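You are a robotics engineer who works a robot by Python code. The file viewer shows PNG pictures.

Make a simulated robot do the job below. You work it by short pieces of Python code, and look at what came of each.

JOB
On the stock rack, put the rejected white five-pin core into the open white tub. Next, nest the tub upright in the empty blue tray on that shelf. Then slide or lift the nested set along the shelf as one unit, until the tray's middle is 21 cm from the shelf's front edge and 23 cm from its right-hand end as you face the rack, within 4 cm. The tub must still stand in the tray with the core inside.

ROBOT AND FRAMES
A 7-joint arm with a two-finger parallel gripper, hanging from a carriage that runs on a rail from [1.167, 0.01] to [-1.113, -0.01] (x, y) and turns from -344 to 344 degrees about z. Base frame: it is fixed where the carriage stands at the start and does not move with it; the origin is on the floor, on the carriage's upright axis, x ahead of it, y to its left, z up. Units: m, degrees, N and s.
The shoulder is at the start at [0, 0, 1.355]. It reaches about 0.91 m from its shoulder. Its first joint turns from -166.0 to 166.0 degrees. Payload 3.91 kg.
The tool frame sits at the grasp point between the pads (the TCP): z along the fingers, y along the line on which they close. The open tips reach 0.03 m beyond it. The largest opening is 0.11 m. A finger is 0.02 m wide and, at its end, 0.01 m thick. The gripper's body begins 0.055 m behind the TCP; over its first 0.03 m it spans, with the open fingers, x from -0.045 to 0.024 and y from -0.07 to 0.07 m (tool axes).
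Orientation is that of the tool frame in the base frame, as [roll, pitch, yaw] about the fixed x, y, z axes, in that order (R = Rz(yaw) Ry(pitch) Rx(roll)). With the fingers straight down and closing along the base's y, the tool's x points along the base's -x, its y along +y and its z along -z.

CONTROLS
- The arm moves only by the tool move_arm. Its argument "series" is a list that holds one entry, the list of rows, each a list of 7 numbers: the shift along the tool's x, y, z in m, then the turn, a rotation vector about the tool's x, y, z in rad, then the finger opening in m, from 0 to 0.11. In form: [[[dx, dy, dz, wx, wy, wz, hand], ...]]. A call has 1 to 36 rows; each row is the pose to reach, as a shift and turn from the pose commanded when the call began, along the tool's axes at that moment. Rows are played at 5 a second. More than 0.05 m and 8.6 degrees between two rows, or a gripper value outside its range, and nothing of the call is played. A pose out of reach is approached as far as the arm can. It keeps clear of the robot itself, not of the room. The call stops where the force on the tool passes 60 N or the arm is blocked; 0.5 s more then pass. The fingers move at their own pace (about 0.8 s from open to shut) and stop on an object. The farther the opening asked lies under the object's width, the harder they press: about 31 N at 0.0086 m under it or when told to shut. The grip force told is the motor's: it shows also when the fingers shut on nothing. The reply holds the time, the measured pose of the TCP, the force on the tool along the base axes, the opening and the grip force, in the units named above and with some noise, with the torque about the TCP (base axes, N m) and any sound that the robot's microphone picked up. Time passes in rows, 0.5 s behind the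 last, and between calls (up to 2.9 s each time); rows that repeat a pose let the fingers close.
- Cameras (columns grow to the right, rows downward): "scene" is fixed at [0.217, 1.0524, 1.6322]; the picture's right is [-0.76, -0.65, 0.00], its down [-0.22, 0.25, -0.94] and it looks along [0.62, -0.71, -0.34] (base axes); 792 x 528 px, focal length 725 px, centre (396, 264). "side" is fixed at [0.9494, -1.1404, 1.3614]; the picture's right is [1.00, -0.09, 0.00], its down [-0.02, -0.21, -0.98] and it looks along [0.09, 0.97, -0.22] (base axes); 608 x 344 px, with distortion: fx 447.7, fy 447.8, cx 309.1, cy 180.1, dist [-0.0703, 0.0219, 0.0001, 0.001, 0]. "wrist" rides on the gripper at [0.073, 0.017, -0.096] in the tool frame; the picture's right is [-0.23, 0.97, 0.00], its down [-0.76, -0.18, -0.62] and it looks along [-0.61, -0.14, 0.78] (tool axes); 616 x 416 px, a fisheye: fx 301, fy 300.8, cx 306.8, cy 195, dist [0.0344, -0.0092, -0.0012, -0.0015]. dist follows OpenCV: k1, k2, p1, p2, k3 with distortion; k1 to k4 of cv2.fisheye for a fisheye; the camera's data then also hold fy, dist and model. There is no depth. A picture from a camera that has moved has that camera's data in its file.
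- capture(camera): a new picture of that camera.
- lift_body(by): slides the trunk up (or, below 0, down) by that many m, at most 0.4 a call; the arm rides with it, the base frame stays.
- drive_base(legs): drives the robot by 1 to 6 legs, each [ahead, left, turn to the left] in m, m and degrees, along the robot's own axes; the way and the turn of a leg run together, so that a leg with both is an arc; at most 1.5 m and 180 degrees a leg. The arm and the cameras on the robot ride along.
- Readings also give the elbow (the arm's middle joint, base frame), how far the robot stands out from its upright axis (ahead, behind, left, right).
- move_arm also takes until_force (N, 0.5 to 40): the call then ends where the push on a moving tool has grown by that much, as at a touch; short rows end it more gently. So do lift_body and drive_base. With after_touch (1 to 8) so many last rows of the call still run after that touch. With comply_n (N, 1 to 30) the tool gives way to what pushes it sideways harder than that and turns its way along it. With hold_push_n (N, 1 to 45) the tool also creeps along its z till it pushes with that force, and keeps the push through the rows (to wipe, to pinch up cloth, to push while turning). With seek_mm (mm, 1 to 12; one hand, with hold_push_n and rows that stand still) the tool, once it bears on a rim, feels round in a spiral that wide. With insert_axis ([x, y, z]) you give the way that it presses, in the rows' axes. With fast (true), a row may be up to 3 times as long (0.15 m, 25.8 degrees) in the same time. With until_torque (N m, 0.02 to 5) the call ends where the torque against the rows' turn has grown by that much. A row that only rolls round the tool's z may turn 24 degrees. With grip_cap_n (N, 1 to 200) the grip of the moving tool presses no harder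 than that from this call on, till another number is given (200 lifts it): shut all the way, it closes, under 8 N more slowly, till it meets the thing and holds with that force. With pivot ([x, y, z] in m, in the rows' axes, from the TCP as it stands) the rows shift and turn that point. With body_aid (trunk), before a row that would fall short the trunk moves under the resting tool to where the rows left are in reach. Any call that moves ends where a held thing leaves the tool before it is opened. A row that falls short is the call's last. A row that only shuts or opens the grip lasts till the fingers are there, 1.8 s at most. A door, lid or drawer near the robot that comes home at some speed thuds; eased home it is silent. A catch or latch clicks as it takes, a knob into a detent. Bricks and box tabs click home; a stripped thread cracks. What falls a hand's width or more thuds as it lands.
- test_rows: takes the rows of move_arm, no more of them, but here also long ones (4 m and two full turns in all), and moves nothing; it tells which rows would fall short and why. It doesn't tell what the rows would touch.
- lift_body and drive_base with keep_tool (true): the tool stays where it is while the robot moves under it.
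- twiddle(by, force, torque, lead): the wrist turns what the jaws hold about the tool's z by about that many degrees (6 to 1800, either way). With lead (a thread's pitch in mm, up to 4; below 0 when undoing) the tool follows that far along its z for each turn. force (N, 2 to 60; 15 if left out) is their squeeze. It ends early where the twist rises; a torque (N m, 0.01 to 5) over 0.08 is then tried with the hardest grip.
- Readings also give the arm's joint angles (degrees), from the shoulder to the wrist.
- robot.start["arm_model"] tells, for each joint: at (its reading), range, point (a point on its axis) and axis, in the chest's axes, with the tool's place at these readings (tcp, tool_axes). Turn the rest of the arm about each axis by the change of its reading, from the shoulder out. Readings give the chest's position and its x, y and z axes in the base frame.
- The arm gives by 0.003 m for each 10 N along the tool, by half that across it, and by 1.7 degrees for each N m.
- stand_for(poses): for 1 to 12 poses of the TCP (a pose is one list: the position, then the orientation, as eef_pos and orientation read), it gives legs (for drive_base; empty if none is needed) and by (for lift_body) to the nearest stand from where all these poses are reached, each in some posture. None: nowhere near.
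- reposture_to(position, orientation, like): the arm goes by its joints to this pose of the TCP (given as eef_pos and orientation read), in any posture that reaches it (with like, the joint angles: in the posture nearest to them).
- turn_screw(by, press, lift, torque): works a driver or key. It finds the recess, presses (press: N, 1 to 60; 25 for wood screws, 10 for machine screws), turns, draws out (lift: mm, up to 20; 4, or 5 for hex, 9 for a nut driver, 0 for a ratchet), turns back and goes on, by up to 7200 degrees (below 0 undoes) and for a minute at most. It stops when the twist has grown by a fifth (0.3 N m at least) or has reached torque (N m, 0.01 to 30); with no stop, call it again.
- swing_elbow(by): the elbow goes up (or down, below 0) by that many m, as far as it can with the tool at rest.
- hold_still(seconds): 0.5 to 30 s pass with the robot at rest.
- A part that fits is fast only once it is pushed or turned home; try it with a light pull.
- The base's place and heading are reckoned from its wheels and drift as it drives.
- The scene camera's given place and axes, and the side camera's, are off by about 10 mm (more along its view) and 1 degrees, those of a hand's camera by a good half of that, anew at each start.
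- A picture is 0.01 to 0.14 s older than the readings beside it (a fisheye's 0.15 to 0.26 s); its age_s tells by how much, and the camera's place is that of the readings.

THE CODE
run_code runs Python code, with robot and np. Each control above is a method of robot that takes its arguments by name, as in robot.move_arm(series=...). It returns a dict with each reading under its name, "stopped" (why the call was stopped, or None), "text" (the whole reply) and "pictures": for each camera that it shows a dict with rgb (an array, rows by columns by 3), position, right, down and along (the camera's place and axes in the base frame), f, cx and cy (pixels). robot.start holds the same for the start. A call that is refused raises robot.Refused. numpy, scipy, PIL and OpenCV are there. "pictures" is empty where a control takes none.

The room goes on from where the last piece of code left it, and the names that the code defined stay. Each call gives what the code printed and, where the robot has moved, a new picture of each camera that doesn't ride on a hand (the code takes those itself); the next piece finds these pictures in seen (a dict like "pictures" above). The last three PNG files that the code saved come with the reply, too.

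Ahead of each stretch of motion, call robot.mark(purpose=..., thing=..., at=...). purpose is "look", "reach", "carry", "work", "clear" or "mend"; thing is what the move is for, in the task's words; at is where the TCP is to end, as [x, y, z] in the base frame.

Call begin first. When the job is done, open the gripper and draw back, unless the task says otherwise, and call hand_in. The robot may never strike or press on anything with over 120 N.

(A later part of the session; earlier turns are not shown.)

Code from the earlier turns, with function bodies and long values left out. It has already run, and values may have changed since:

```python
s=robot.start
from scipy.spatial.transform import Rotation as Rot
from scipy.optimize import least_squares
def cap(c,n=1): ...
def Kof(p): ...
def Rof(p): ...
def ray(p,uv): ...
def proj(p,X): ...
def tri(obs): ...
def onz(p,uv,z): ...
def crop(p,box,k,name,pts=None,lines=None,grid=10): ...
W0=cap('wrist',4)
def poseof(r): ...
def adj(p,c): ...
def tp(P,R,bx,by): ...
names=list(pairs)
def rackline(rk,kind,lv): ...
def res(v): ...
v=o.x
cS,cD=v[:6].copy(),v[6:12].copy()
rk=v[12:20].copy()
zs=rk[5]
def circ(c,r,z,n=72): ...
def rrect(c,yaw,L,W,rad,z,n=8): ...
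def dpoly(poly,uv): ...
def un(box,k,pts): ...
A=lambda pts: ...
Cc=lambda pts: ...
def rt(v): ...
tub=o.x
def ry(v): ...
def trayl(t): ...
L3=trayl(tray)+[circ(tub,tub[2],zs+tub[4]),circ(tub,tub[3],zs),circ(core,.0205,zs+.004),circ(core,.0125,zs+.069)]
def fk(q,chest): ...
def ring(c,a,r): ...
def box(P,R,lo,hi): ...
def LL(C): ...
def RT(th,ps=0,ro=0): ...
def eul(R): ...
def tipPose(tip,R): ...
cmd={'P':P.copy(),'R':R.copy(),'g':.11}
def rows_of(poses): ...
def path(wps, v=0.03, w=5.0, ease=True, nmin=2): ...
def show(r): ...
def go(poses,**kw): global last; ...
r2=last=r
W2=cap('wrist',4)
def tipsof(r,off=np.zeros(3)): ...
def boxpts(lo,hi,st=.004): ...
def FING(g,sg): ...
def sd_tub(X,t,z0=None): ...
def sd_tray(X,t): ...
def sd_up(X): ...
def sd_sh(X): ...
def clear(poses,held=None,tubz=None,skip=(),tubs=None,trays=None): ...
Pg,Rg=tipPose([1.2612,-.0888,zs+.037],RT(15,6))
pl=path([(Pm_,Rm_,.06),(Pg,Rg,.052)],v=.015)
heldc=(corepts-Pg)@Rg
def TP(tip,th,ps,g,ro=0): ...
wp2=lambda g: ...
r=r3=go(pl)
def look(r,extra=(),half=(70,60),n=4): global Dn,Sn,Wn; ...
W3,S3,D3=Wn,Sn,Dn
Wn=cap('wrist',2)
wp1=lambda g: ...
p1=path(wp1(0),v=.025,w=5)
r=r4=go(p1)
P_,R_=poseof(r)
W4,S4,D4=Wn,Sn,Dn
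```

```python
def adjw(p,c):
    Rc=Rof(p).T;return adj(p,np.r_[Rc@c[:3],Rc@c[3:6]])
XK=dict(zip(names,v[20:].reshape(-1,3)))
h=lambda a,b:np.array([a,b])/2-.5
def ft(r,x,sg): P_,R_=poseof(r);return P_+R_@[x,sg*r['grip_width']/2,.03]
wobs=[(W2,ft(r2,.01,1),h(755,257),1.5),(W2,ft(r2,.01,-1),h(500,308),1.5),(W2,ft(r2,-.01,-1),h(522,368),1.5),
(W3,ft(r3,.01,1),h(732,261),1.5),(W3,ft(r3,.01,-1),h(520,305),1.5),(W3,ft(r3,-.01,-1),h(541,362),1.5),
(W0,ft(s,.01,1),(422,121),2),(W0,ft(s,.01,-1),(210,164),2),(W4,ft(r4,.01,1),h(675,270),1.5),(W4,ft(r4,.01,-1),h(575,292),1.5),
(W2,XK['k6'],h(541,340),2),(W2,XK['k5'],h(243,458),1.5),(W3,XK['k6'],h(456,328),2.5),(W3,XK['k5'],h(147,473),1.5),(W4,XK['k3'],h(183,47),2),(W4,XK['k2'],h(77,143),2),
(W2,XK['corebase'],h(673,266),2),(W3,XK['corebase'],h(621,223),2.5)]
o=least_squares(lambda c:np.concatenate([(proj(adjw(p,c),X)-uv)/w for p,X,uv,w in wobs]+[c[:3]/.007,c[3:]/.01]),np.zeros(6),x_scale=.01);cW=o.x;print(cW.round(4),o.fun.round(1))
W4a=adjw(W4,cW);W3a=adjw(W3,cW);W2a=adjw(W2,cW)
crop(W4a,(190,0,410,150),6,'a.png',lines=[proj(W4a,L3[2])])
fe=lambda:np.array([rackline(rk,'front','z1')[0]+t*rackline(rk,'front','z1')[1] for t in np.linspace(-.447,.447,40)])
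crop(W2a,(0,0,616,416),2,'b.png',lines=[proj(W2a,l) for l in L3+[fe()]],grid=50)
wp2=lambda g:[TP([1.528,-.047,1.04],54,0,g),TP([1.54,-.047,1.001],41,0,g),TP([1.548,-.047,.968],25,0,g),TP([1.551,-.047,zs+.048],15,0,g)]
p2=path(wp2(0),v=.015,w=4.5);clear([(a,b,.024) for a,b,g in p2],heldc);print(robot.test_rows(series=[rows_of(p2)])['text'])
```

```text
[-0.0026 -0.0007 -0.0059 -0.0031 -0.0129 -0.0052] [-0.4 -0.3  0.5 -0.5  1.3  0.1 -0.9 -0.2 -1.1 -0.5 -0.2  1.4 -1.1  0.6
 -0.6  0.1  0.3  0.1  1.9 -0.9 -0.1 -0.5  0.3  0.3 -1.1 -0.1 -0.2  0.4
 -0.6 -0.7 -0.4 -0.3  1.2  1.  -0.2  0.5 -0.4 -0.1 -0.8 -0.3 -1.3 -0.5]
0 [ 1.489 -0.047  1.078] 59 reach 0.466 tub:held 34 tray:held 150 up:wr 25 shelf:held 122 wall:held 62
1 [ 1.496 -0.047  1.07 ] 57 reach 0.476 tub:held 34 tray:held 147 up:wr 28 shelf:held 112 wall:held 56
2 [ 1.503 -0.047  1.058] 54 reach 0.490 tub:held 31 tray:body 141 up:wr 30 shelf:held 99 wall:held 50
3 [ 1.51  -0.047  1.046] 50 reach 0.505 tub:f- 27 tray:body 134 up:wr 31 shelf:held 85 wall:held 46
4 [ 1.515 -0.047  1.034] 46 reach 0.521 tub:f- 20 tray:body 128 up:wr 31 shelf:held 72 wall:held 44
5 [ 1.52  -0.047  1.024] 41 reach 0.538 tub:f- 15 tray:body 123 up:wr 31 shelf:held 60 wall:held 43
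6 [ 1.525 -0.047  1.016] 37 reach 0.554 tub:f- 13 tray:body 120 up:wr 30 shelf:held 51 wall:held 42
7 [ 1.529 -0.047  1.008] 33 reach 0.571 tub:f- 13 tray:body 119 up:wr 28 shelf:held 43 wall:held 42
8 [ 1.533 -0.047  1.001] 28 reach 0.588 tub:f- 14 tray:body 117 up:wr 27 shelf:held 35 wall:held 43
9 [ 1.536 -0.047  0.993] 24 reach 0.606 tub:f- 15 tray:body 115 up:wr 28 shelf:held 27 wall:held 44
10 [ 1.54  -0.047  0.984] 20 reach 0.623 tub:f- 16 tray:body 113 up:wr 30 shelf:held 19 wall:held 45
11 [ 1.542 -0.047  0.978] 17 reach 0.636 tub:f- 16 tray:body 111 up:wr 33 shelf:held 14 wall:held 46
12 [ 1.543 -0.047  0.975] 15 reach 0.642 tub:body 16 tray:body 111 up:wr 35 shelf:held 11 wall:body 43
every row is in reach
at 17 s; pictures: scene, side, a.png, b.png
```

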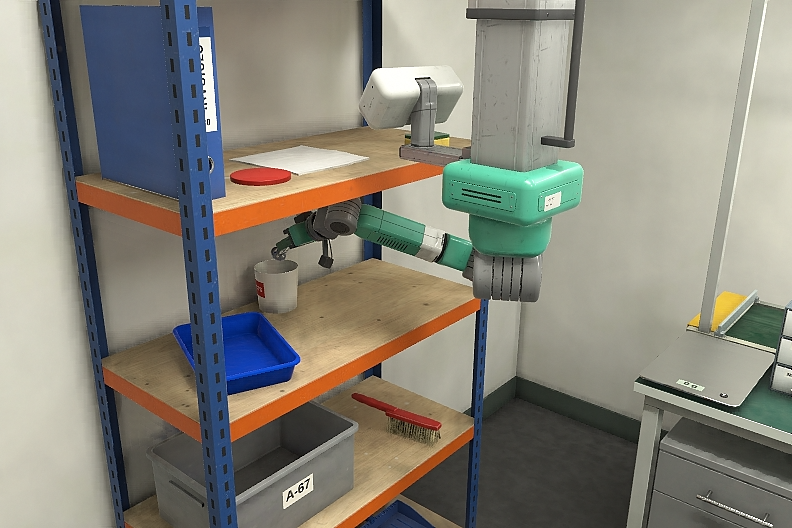

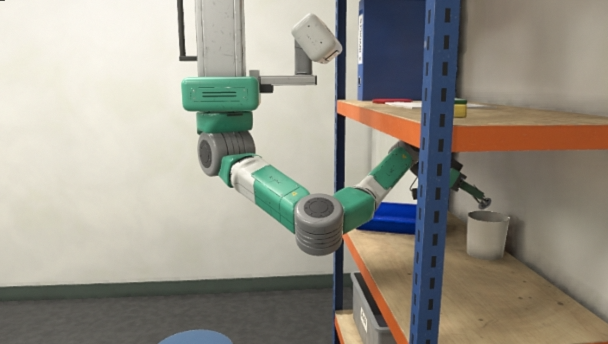

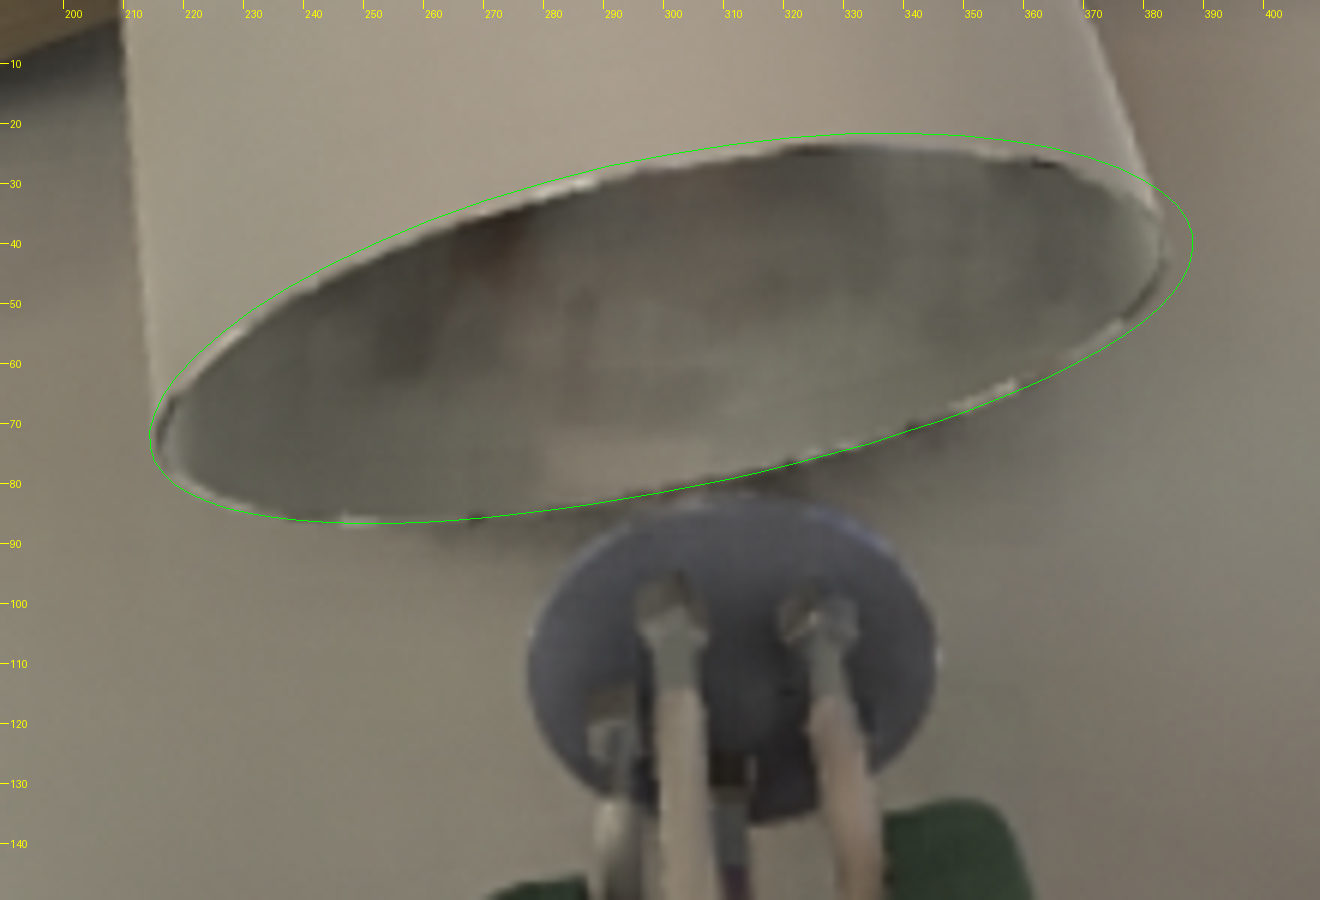

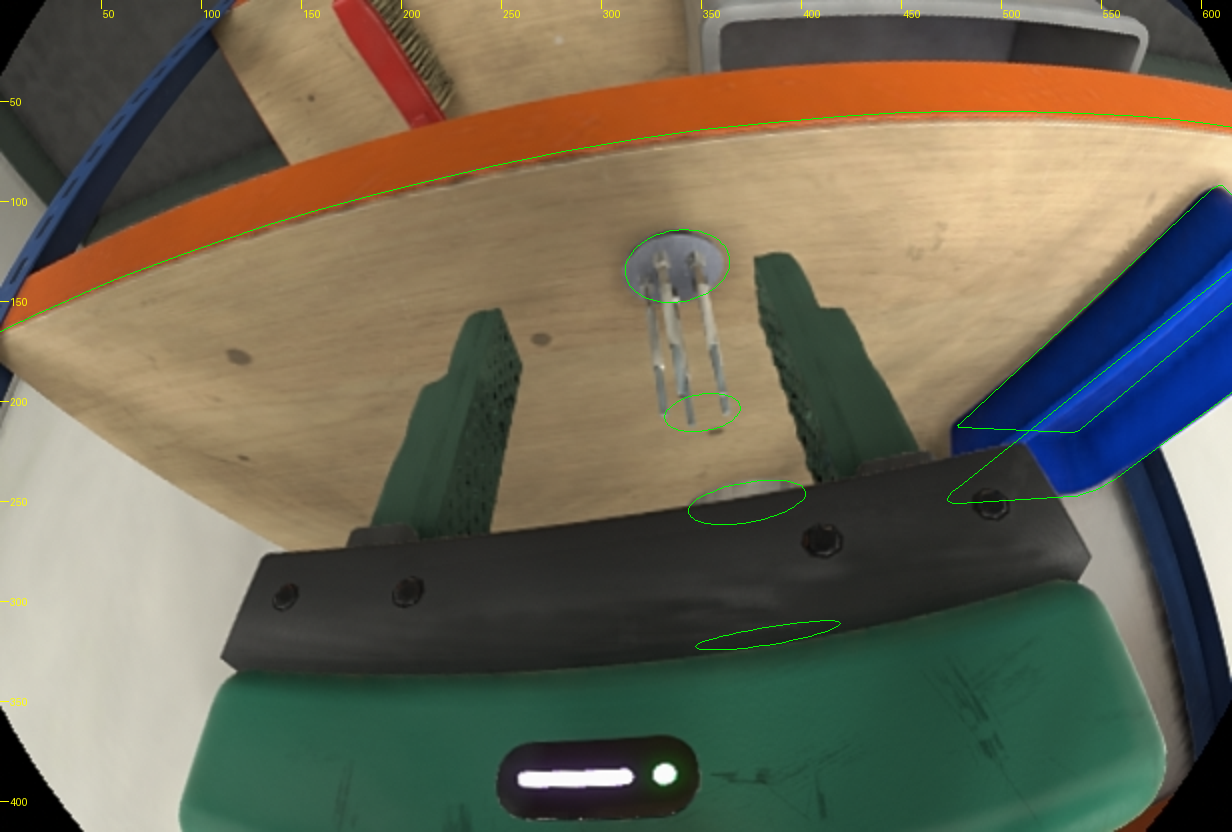

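```python
tub[1]=-.0475;tub[2]=.0535
robot.mark(purpose='carry',thing='rejected white five-pin core',at=[1.543,-.047,.966])
r=go(p2)
if r['stopped'] is None and r['grip_width']>.02:
    P0=cmd['P'].copy()
    r=go([(P0-[0,0,d],cmd['R'],0) for d in(.003,.0055,.0075,.009,.0105)],until_force=3)
r5=r
look(r,tipsof(r));W5=Wn
```

```text
stopped None | t 19.9 | eef_pos [1.5419, -0.0455, 0.9743] | orientation [-179.9, 14.9, -179.7] | wrist_force [-0.5, -0.3, -0.8] | torque [-0.03, 0.01, -0.02] | grip_width 0.0236 | grip_force 11.6 | joint angles [31.6, 78.9, -72.4, 60.4, 65.4, -85.9, 23.7] | elbow [1.1637, -0.1521, 1.1292] | robot x, y, heading [0.8518, 0.0051, -1.0] | chest position [0.8502, 0.0076, 1.1855] | [("joints allow a turn about the tool's z of", [190.0, -190.0])]
err mm [-1.3  1.5 -0.6] deg [-0.1   0.1   0.27]
stopped stopped in row 5: the force on the tool changed by as much as was asked; the commanded pose now lies on the row's line, as far along as the tool got | t 21.4 | eef_pos [1.5437, -0.0468, 0.9675] | orientation [-179.9, 14.9, -179.7] | wrist_force [0.5, -0.4, 0.0] | torque [0.01, -0.01, -0.02] | grip_width 0.0236 | grip_force 11.9 | joint angles [31.9, 78.8, -73.6, 60.3, 65.9, -84.7, 23.8] | elbow [1.1622, -0.1532, 1.1311] | robot x, y, heading [0.8518, 0.0051, -1.0] | chest position [0.8503, 0.0075, 1.1859] | [("joints allow a turn about the tool's z of", [160.0, -190.0]), ('stopped in row 5', "the force on the tool changed by as much as was asked; the commanded pose now lies on the row's line, as far along as the tool got")]
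err mm [0.5 0.2 3.1] deg [-0.1   0.1   0.27]
at 21 s; pictures: scene, side, a.png, b.png, c.png
```

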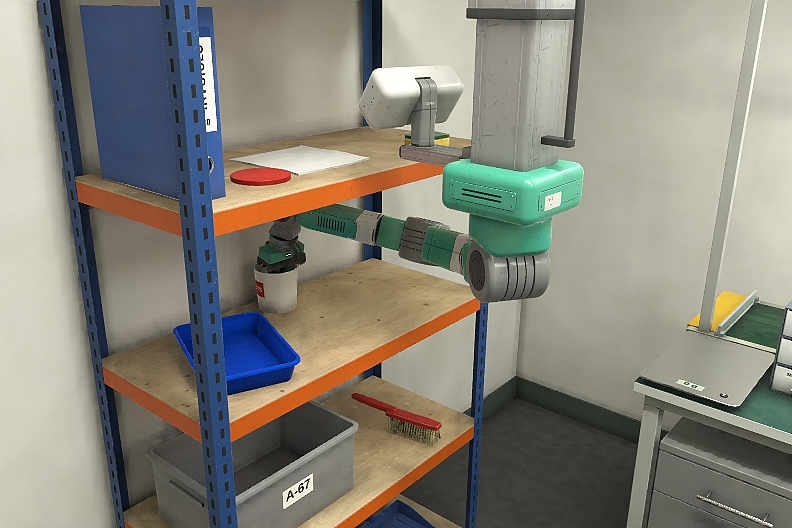

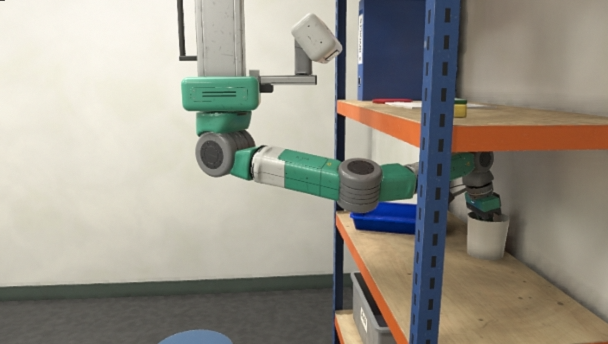

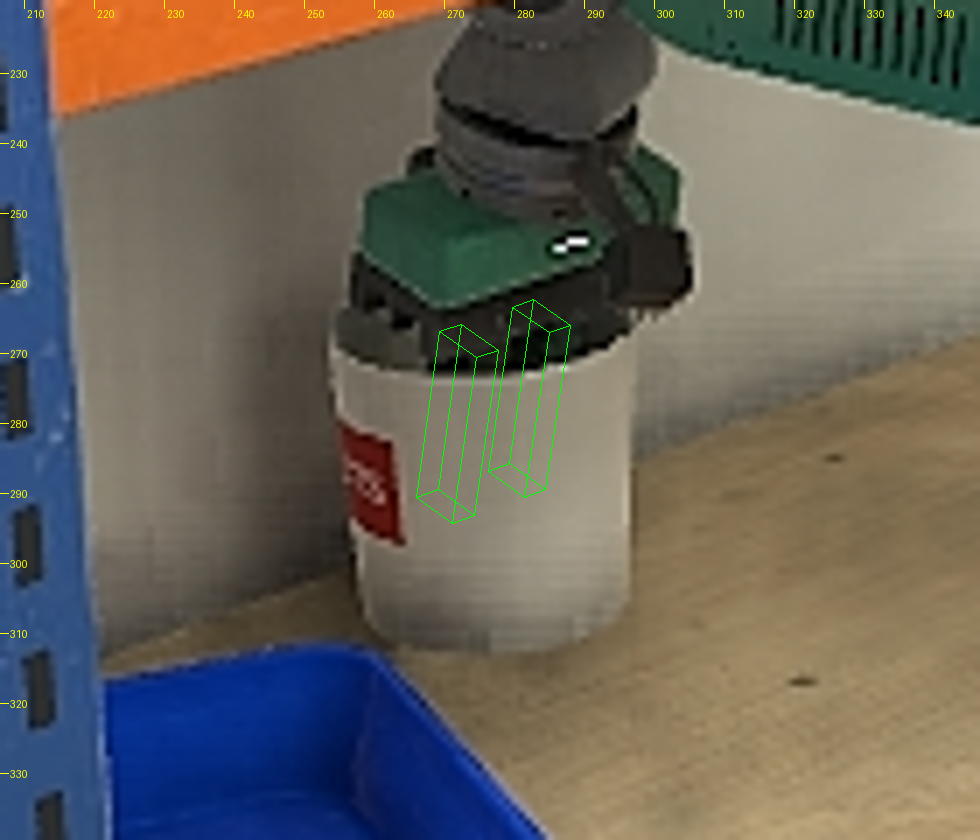

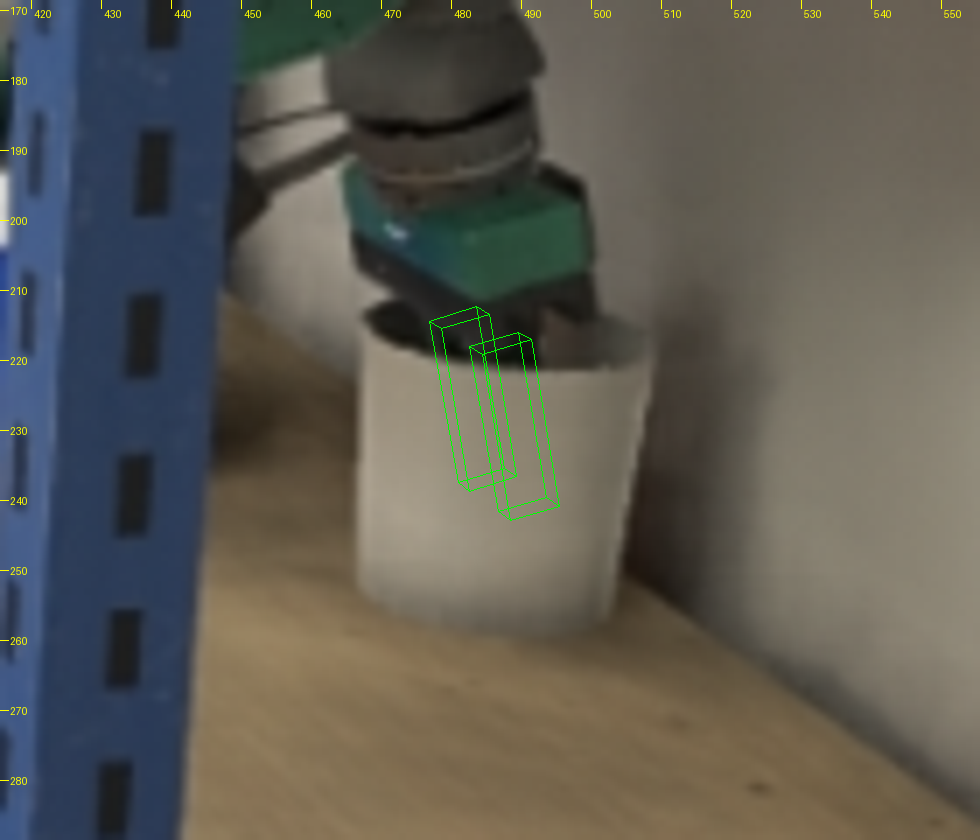

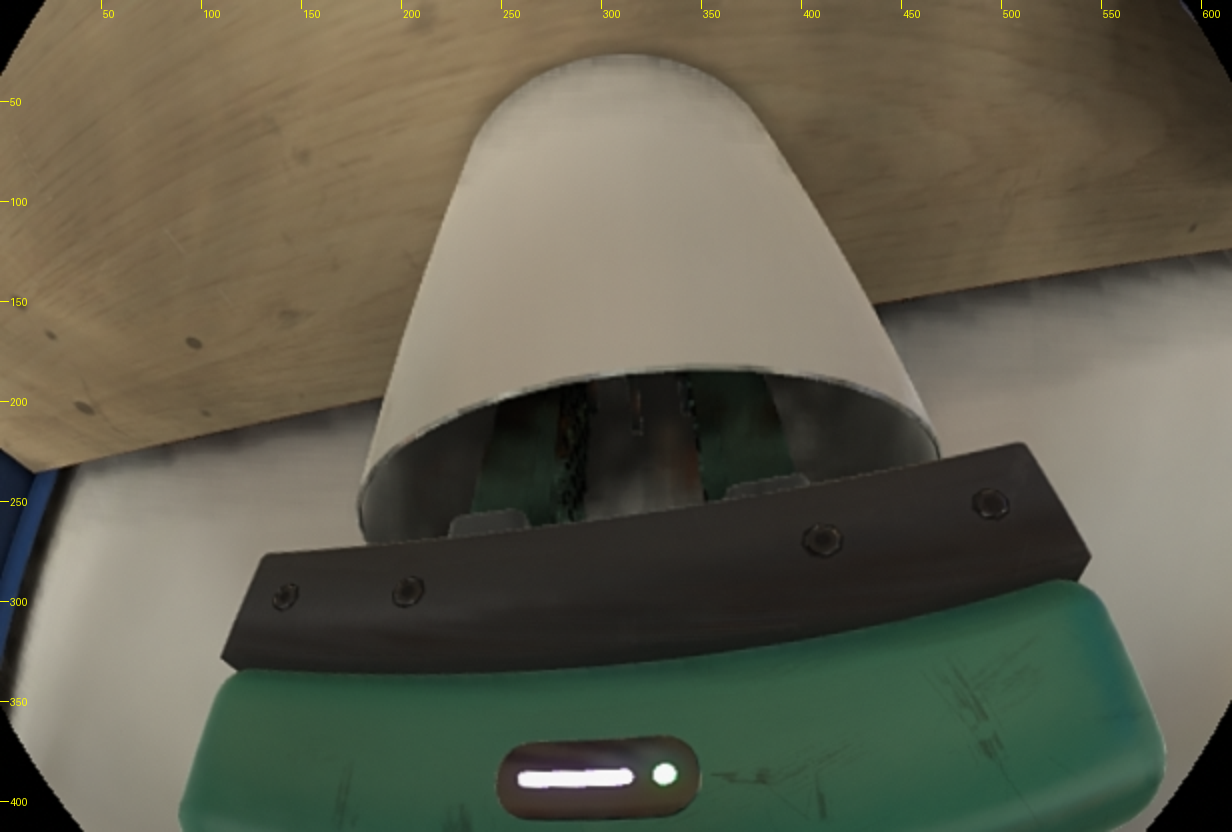

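```python
W5a=adjw(W5,cW)
def rt2(x):
    return np.r_[rt(x)/.4,dpoly(proj(W4a,circ(x,x[2],zs+x[4])),un((190,0),6,[(153,435),(300,283),(560,178),(850,141),(1060,156),(1166,245),(1020,392),(700,485),(360,527)]))/2.5,
      dpoly(proj(W5a,circ(x,x[2],zs+x[4])),un((0,0),2,[(356,512),(400,446),(540,385),(700,364),(850,383),(940,445)]))/4,
      dpoly(proj(W5a,circ(x,x[3],zs)),un((0,0),2,[(500,106),(560,67),(630,54),(700,68),(750,103)]))/2.5]
o=least_squares(rt2,tub,x_scale=.01);print(o.x.round(4),o.fun.round(1));tub=o.x
cmd['P']=np.array([P0[0],P0[1],.9672]);cmd['R']=p2[-1][1].copy()
sv=dict(cmd);cmd['g']=.036
ty=tub[1]-(tub[2]-.0057);tx=tub[0]+.022;zr=zs+tub[4]
g=.036
p3=path([TP([1.551,-.047,.966],22,0,g),TP([1.553,-.047,1.003],41,0,g),TP([1.555,-.054,1.027],52,0,g,1),TP([1.559,ty+.005,1.027],56,0,g,3),TP([1.563,ty,1.005],56,0,g,3),TP([tx,ty,zr-.022],56,0,g,3)],v=.018,w=5)
clear(p3);print(robot.test_rows(series=[rows_of(p3)])['text']);cmd.update(sv)
```

```text
[ 1.5452 -0.0464  0.054   0.0471  0.1075] [-0.2  0.6 -0.2  0.2 -1.2  0.6 -0.3  0.9  0.1 -0.6 -1.  -0.1  0.5  0.9
  1.3  1.  -0.3  0.   0.2  0.2 -0.2 -0.1 -0.7 -0.6 -1.8  0.3  0.2  0.5
 -2.1 -0.5  1.   1.7  1.5  0.3 -1.5 -1.3 -0.8 -0.3  0.2]
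0 [ 1.542 -0.047  0.974] 16 reach 0.636 tub:f- 10 tray:body 109 up:wr 38 shelf:f+ 44 wall:body 46
1 [ 1.541 -0.047  0.986] 19 reach 0.625 tub:f- 12 tray:body 114 up:wr 29 shelf:f+ 56 wall:body 51
2 [ 1.539 -0.047  0.998] 24 reach 0.608 tub:f- 13 tray:body 120 up:wr 22 shelf:f+ 69 wall:f+ 55
3 [ 1.537 -0.047  1.007] 28 reach 0.592 tub:f- 14 tray:body 122 up:wr 21 shelf:f+ 78 wall:f+ 55
4 [ 1.536 -0.047  1.014] 33 reach 0.576 tub:f- 15 tray:body 124 up:wr 23 shelf:f+ 85 wall:f+ 55
5 [ 1.534 -0.047  1.02 ] 38 reach 0.561 tub:f- 16 tray:body 125 up:wr 27 shelf:f+ 93 wall:f+ 55
6 [ 1.533 -0.047  1.028] 42 reach 0.547 tub:f- 20 tray:body 127 up:wr 30 shelf:f- 101 wall:f+ 54
7 [ 1.532 -0.049  1.039] 48 reach 0.534 tub:f- 22 tray:body 133 up:wr 31 shelf:f- 113 wall:f+ 54
8 [ 1.531 -0.054  1.045] 52 reach 0.524 tub:f- 22 tray:cam 138 up:wr 36 shelf:f- 121 wall:f+ 54
9 [ 1.532 -0.067  1.045] 54 reach 0.522 tub:f- 14 tray:cam 144 up:wr 43 shelf:f- 121 wall:f+ 53
10 [ 1.534 -0.087  1.044] 56 reach 0.524 tub:f- 14 tray:body 157 up:wr 49 shelf:cam 118 wall:f+ 51
11 [ 1.536 -0.094  1.036] 56 reach 0.528 tub:f- 12 tray:body 156 up:wr 58 shelf:cam 109 wall:f+ 49
12 [ 1.539 -0.096  1.017] 56 reach 0.533 tub:f- 13 tray:body 147 up:wr 76 shelf:cam 91 wall:f+ 46
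13 [ 1.541 -0.096  1.006] 56 reach 0.536 tub:f+ 10 tray:body 141 up:wr 88 shelf:cam 79 wall:f+ 43
14 [ 1.542 -0.096  1.   ] 56 reach 0.538 tub:f+ 7 tray:body 138 up:wr 93 shelf:cam 74 wall:f+ 42
every row is in reach
at 21 s; pictures: scene, side
```

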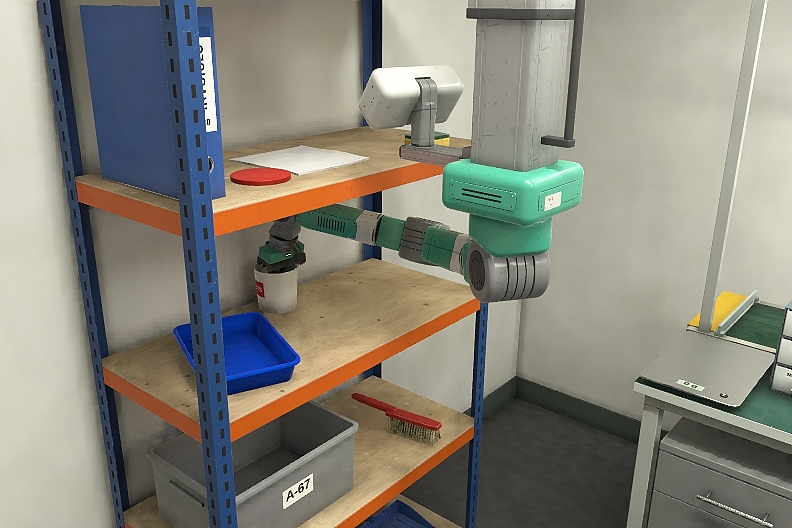

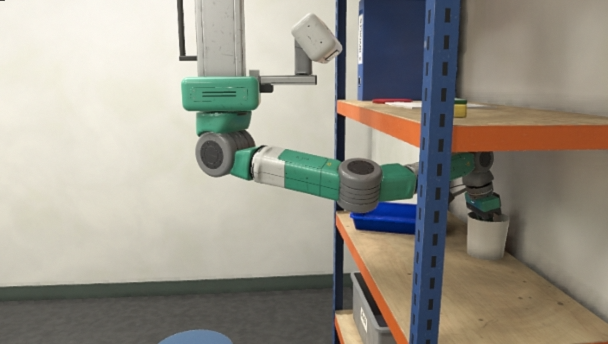

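```python
robot.mark(purpose='clear',thing='rejected white five-pin core',at=[float(x) for x in p3[2][0]])
r=go([(cmd['P'].copy(),cmd['R'].copy(),.036)]+p3[:3])
Wc=cap('wrist',3)
if r['stopped'] is None:
    robot.mark(purpose='reach',thing='open white tub',at=[float(x) for x in p3[-1][0]])
    r=go(p3[3:])
r6=r;look(r,tipsof(r)+[circ(tub,tub[2],zr)])
crop(Wc,(150,60,480,290),3,'a.png',grid=50)
```

```text
stopped None | t 23.0 | eef_pos [1.5373, -0.0476, 0.9988] | orientation [-180.0, 23.8, -179.8] | wrist_force [-0.2, 0.5, 0.1] | torque [-0.05, -0.03, 0.0] | grip_width 0.0356 | grip_force 0.1 | joint angles [37.9, 77.8, -72.6, 72.9, 61.2, -81.7, 29.4] | elbow [1.1434, -0.189, 1.1204] | robot x, y, heading [0.8519, 0.0051, -1.0] | chest position [0.8504, 0.0076, 1.1859] | [("joints allow a turn about the tool's z of", [210.0, -200.0])]
err mm [-1.7 -0.6  0.6] deg [-0.    0.09  0.2 ]
stopped None | t 25.8 | eef_pos [1.5426, -0.0961, 1.0006] | orientation [174.5, 55.8, 175.9] | wrist_force [-0.2, -0.1, 0.5] | torque [0.02, 0.01, -0.02] | grip_width 0.0356 | grip_force 0.0 | joint angles [54.2, 64.7, -74.6, 92.3, 36.5, -55.5, 36.7] | elbow [1.0656, -0.2406, 1.0403] | robot x, y, heading [0.8518, 0.0051, -1.0] | chest position [0.8502, 0.0075, 1.1854] | [("joints allow a turn about the tool's z of", [280.0, -180.0])]
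err mm [ 0.3 -0.5  0.4] deg [0.09 0.08 0.46]
at 26 s; pictures: scene, side, b.png, c.png, a.png
```

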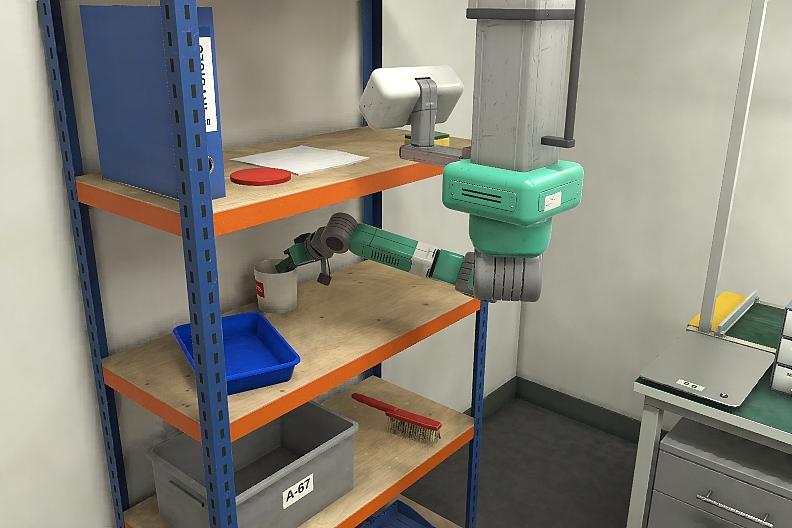

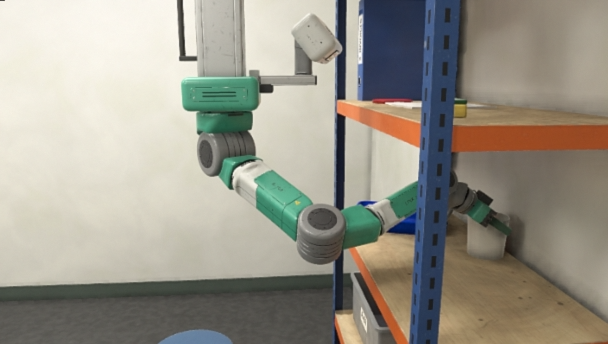

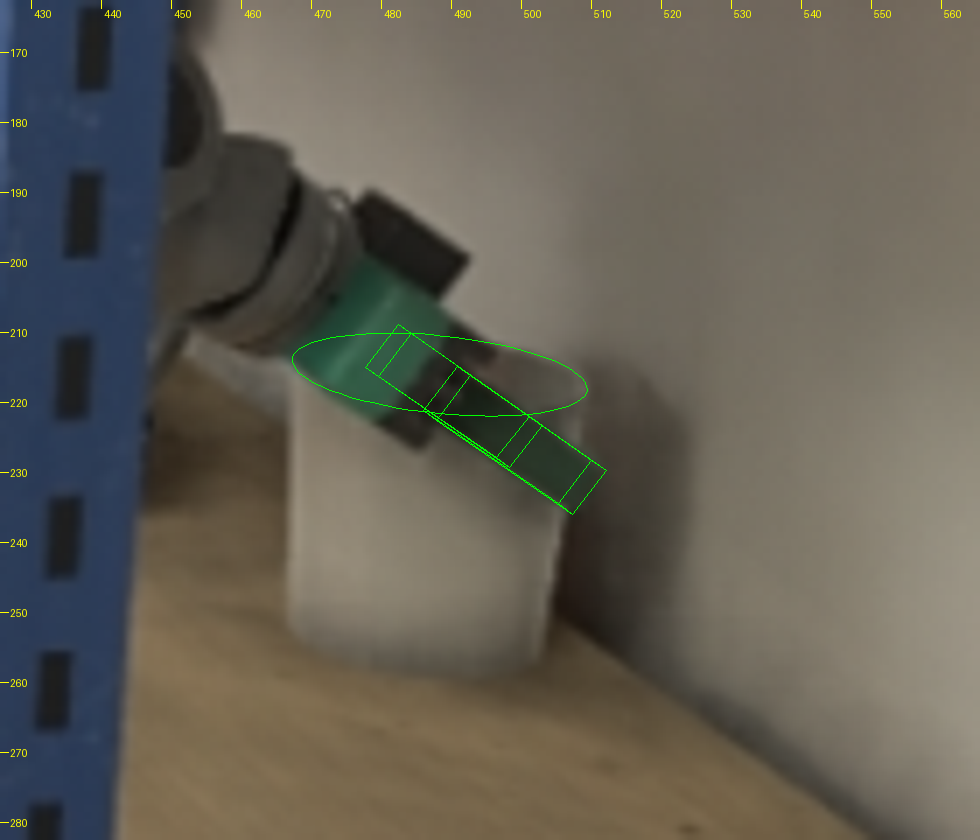

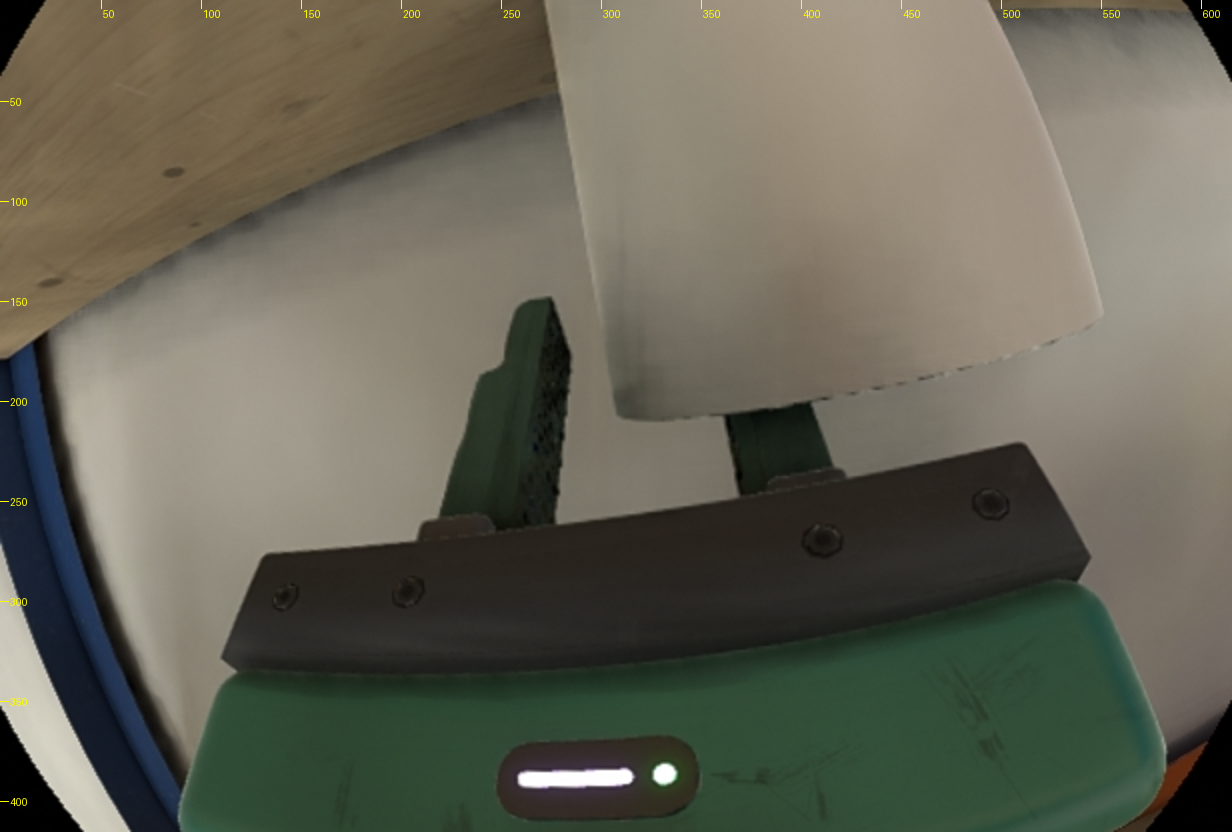

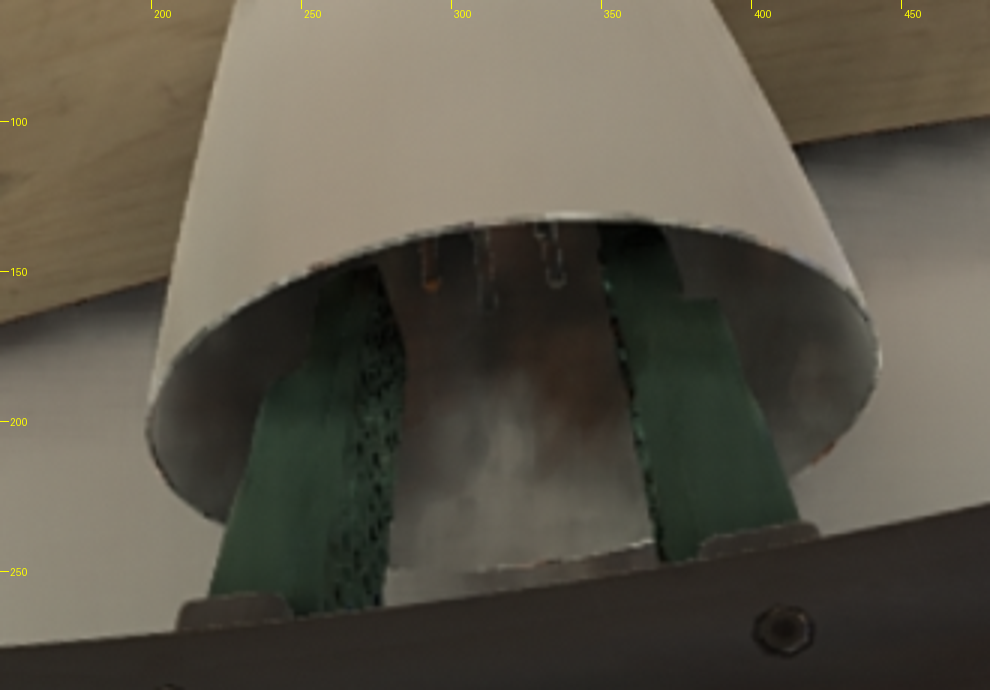

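```python
r=r7=go([(cmd['P'].copy(),cmd['R'].copy(),0.)],grip_cap_n=18)
look(r,[circ(tub,tub[2],zr),circ(tub,tub[3],zs)]);W7=Wn
Pt,Rt_=cmd['P'].copy(),cmd['R'].copy()
tb0=np.array([tub[0],tub[1],zs])
def tubpose(c,yaw,g=0.):
    Z=Rot.from_euler('z',yaw,degrees=True).as_matrix();return (np.array(c)+Z@(Pt-tb0),Z@Rt_,g)
heldt=(np.r_[circ(tub,tub[3],zs),circ(tub,tub[2],zr),circ(tub,.0505,zs+.05)]-Pt)@Rt_
p4=path([tubpose([1.541,-.046,zs+.025],0),tubpose([1.515,-.01,zs+.067],2),tubpose([1.46,.08,zs+.071],7),tubpose([1.395,.185,zs+.068],12),tubpose([1.377,.217,zs+.04],14),tubpose([1.376,.219,zs+.016],14)],v=.022,w=4)
clear([(a,b,.008) for a,b,g in p4],heldt,skip=('tub',));print(robot.test_rows(series=[rows_of(p4)])['text'])
```

```text
stopped None | t 27.2 | eef_pos [1.5425, -0.0963, 1.0005] | orientation [174.6, 55.8, 175.8] | wrist_force [-0.4, 0.1, 0.4] | torque [0.03, 0.0, 0.02] | grip_width 0.0116 | grip_force 15.8 | joint angles [54.2, 64.7, -74.6, 92.2, 36.6, -55.5, 36.6] | elbow [1.0656, -0.2406, 1.0403] | robot x, y, heading [0.8518, 0.0051, -1.0] | chest position [0.8502, 0.0075, 1.1854] | [('mean force', [0.12, 0.0, 0.09]), ("joints allow a turn about the tool's z of", [280.0, -180.0])]
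err mm [ 0.2 -0.7  0.3] deg [0.03 0.08 0.27]
0 [ 1.541 -0.096  1.008] 56 reach 0.536 tray:held 99 up:wr 86 shelf:held 8 wall:held 17
1 [ 1.539 -0.095  1.022] 56 reach 0.532 tray:held 100 up:wr 71 shelf:held 22 wall:held 19
2 [ 1.533 -0.09   1.041] 56 reach 0.524 tray:held 93 up:wr 53 shelf:held 41 wall:held 26
3 [ 1.524 -0.076  1.058] 56 reach 0.512 tray:held 76 up:wr 35 shelf:held 58 wall:held 35
4 [ 1.514 -0.06   1.067] 56 reach 0.501 tray:held 59 up:wr 26 shelf:held 67 wall:held 46
5 [ 1.504 -0.044  1.069] 56 reach 0.489 tray:held 42 up:wr 25 shelf:held 68 wall:held 56
6 [ 1.494 -0.026  1.07 ] 56 reach 0.478 tray:held 26 up:wr 24 shelf:held 70 wall:held 67
7 [ 1.484 -0.006  1.071] 56 reach 0.466 tray:held 20 up:wr 23 shelf:held 70 wall:held 79
8 [1.473 0.013 1.071] 56 reach 0.455 tray:held 20 up:wr 23 shelf:held 71 wall:held 90
9 [1.463 0.032 1.071] 56 reach 0.444 tray:held 20 up:wr 22 shelf:held 71 wall:held 102
10 [1.452 0.05  1.071] 56 reach 0.434 tray:held 20 up:wr 22 shelf:held 71 wall:held 113
11 [1.441 0.069 1.071] 56 reach 0.425 tray:held 20 up:wr 23 shelf:held 71 wall:held 125
12 [1.43  0.088 1.07 ] 56 reach 0.415 tray:held 19 up:wr 23 shelf:held 70 wall:held 137
13 [1.419 0.107 1.07 ] 56 reach 0.408 tray:held 19 up:wr 24 shelf:held 70 wall:held 148
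14 [1.409 0.124 1.069] 56 reach 0.401 tray:held 22 up:wr 25 shelf:held 69 wall:held 159
15 [1.4   0.141 1.067] 56 reach 0.396 tray:held 30 up:wr 26 shelf:held 67 wall:held 169
16 [1.391 0.159 1.055] 56 reach 0.392 tray:held 37 up:wr 38 shelf:held 55 wall:held 179
17 [1.386 0.169 1.039] 56 reach 0.391 tray:held 39 up:wr 55 shelf:held 38 wall:held 184
18 [1.385 0.17  1.024] 56 reach 0.392 tray:held 34 up:wr 69 shelf:held 24 wall:held 185
19 [1.385 0.171 1.016] 56 reach 0.393 tray:held 32 up:wr 77 shelf:held 16 wall:held 185
every row is in reach
at 27 s; pictures: scene, side, a.png, b.png, c.png
```

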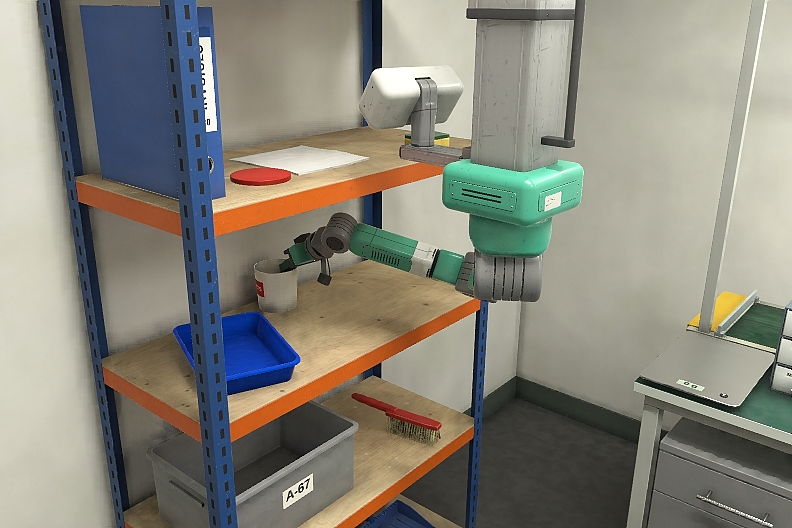

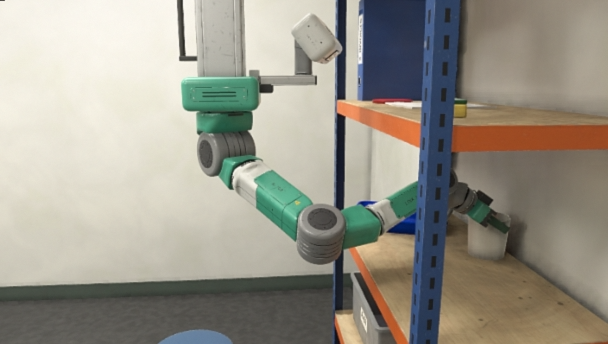

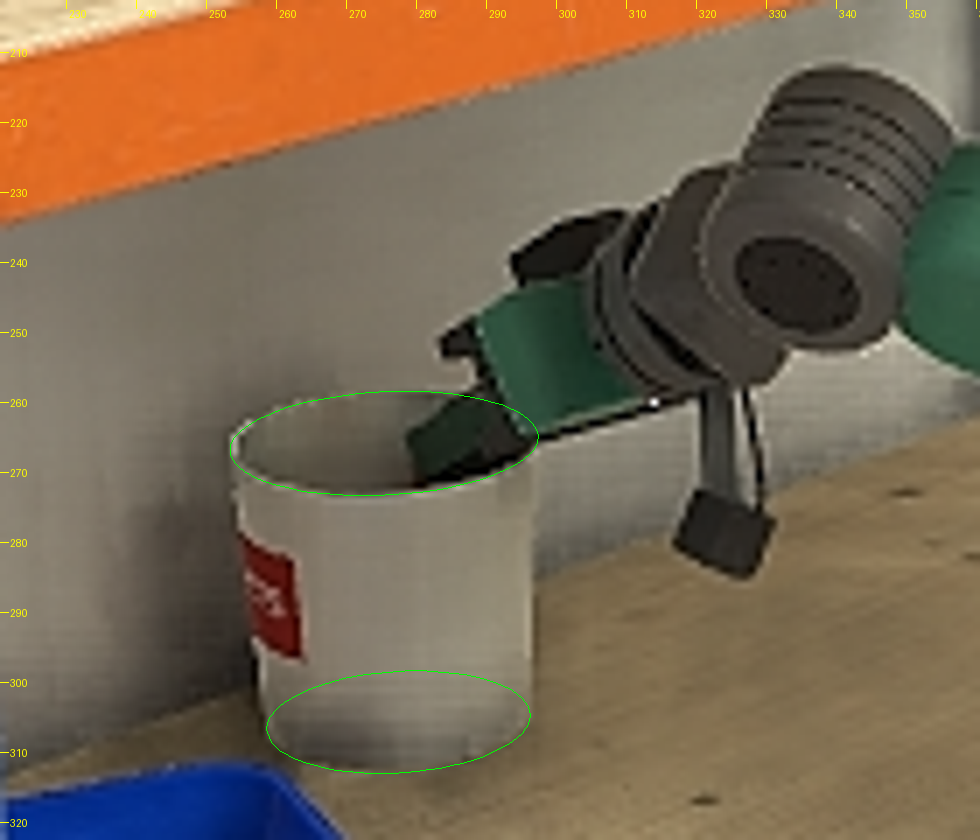

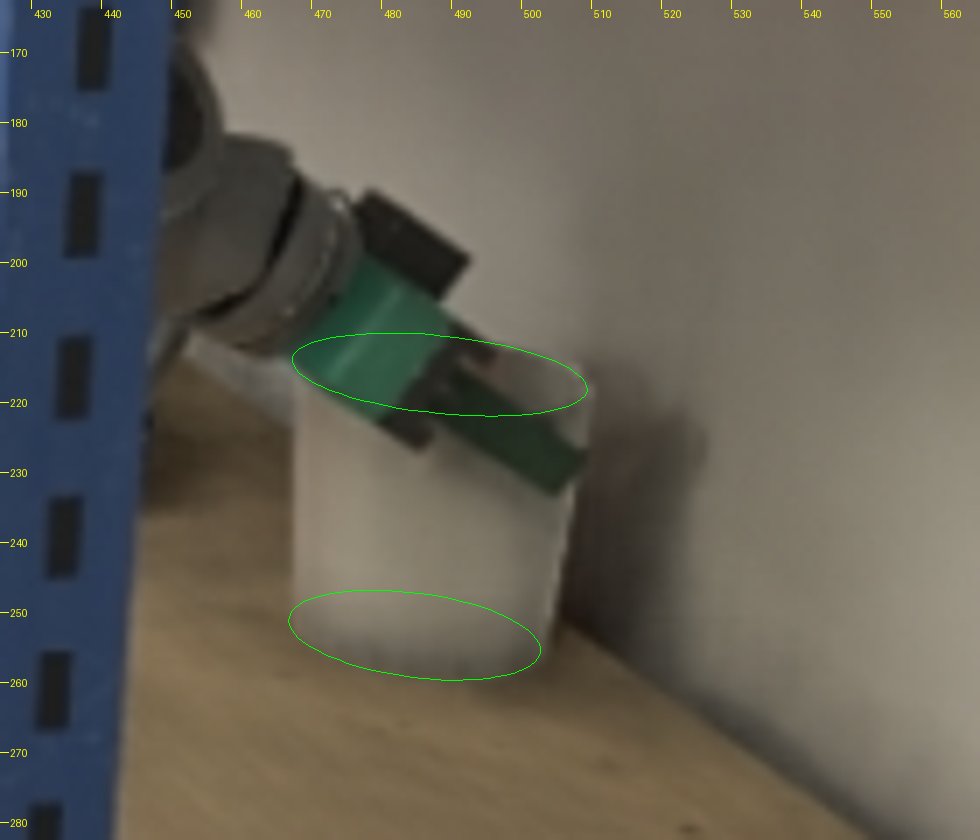

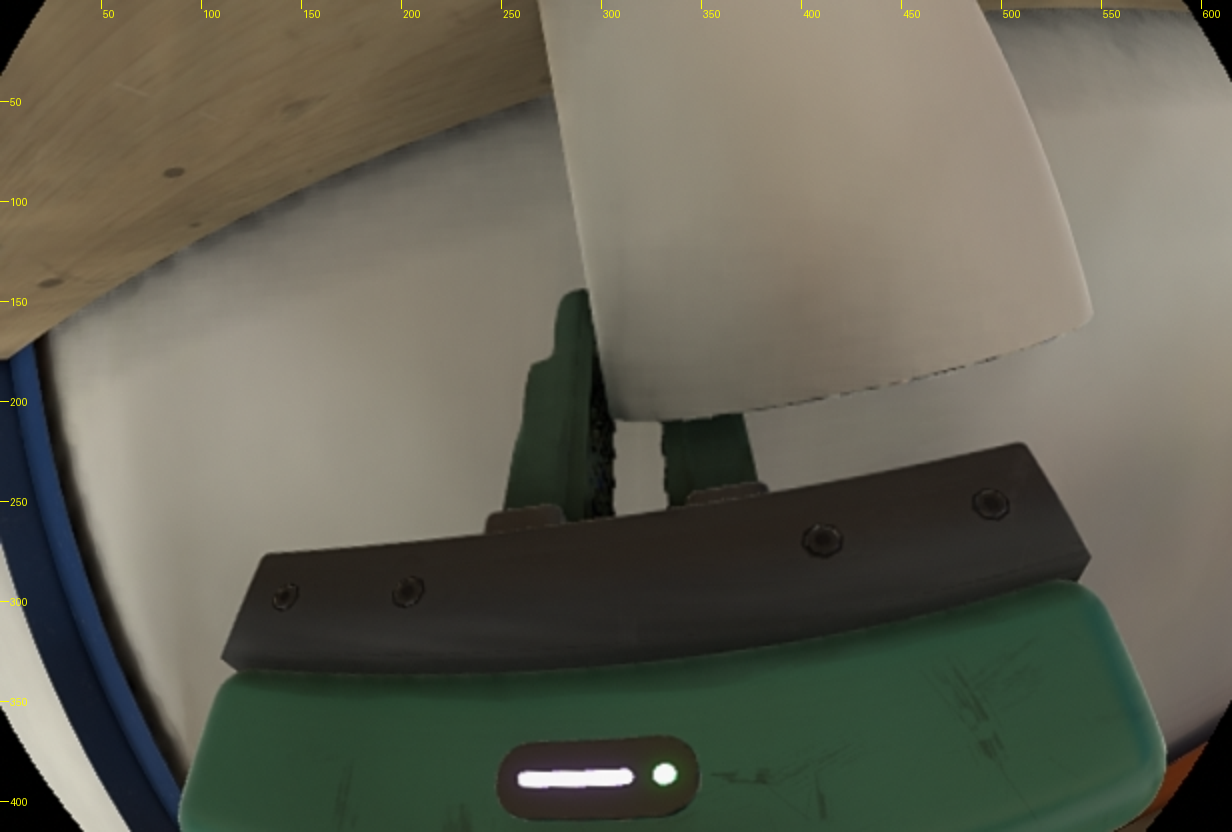

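```python
robot.mark(purpose='carry',thing='white tub with the core',at=[1.385,.171,1.003])
r=r8=go(p4[:5])
P_,R_=poseof(r);X=heldt@R_.T+P_
look(r,[X[:72],X[72:144]])
```

```text
stopped stopped in row 5: the held thing left the tool; the commanded pose is now the measured one | t 28.9 | eef_pos [1.5132, -0.0608, 1.0676] | orientation [174.9, 55.9, 177.6] | wrist_force [1.3, 0.0, 0.0] | torque [0.01, -0.01, 0.0] | grip_width 0.0001 | grip_force 7.9 | joint angles [54.4, 69.0, -71.8, 101.6, 39.5, -64.4, 40.4] | elbow [1.0681, -0.2521, 1.0678] | robot x, y, heading [0.8518, 0.0051, -1.0] | chest position [0.8502, 0.0074, 1.1856] | [("joints allow a turn about the tool's z of", [260.0, -150.0]), ('stopped in row 5', 'the held thing left the tool; the commanded pose is now the measured one')]
err mm [-0.9 -1.1  0.5] deg [-0.14 -0.01 -0.15]
at 29 s; pictures: scene, side, a.png, b.png, c.png
```

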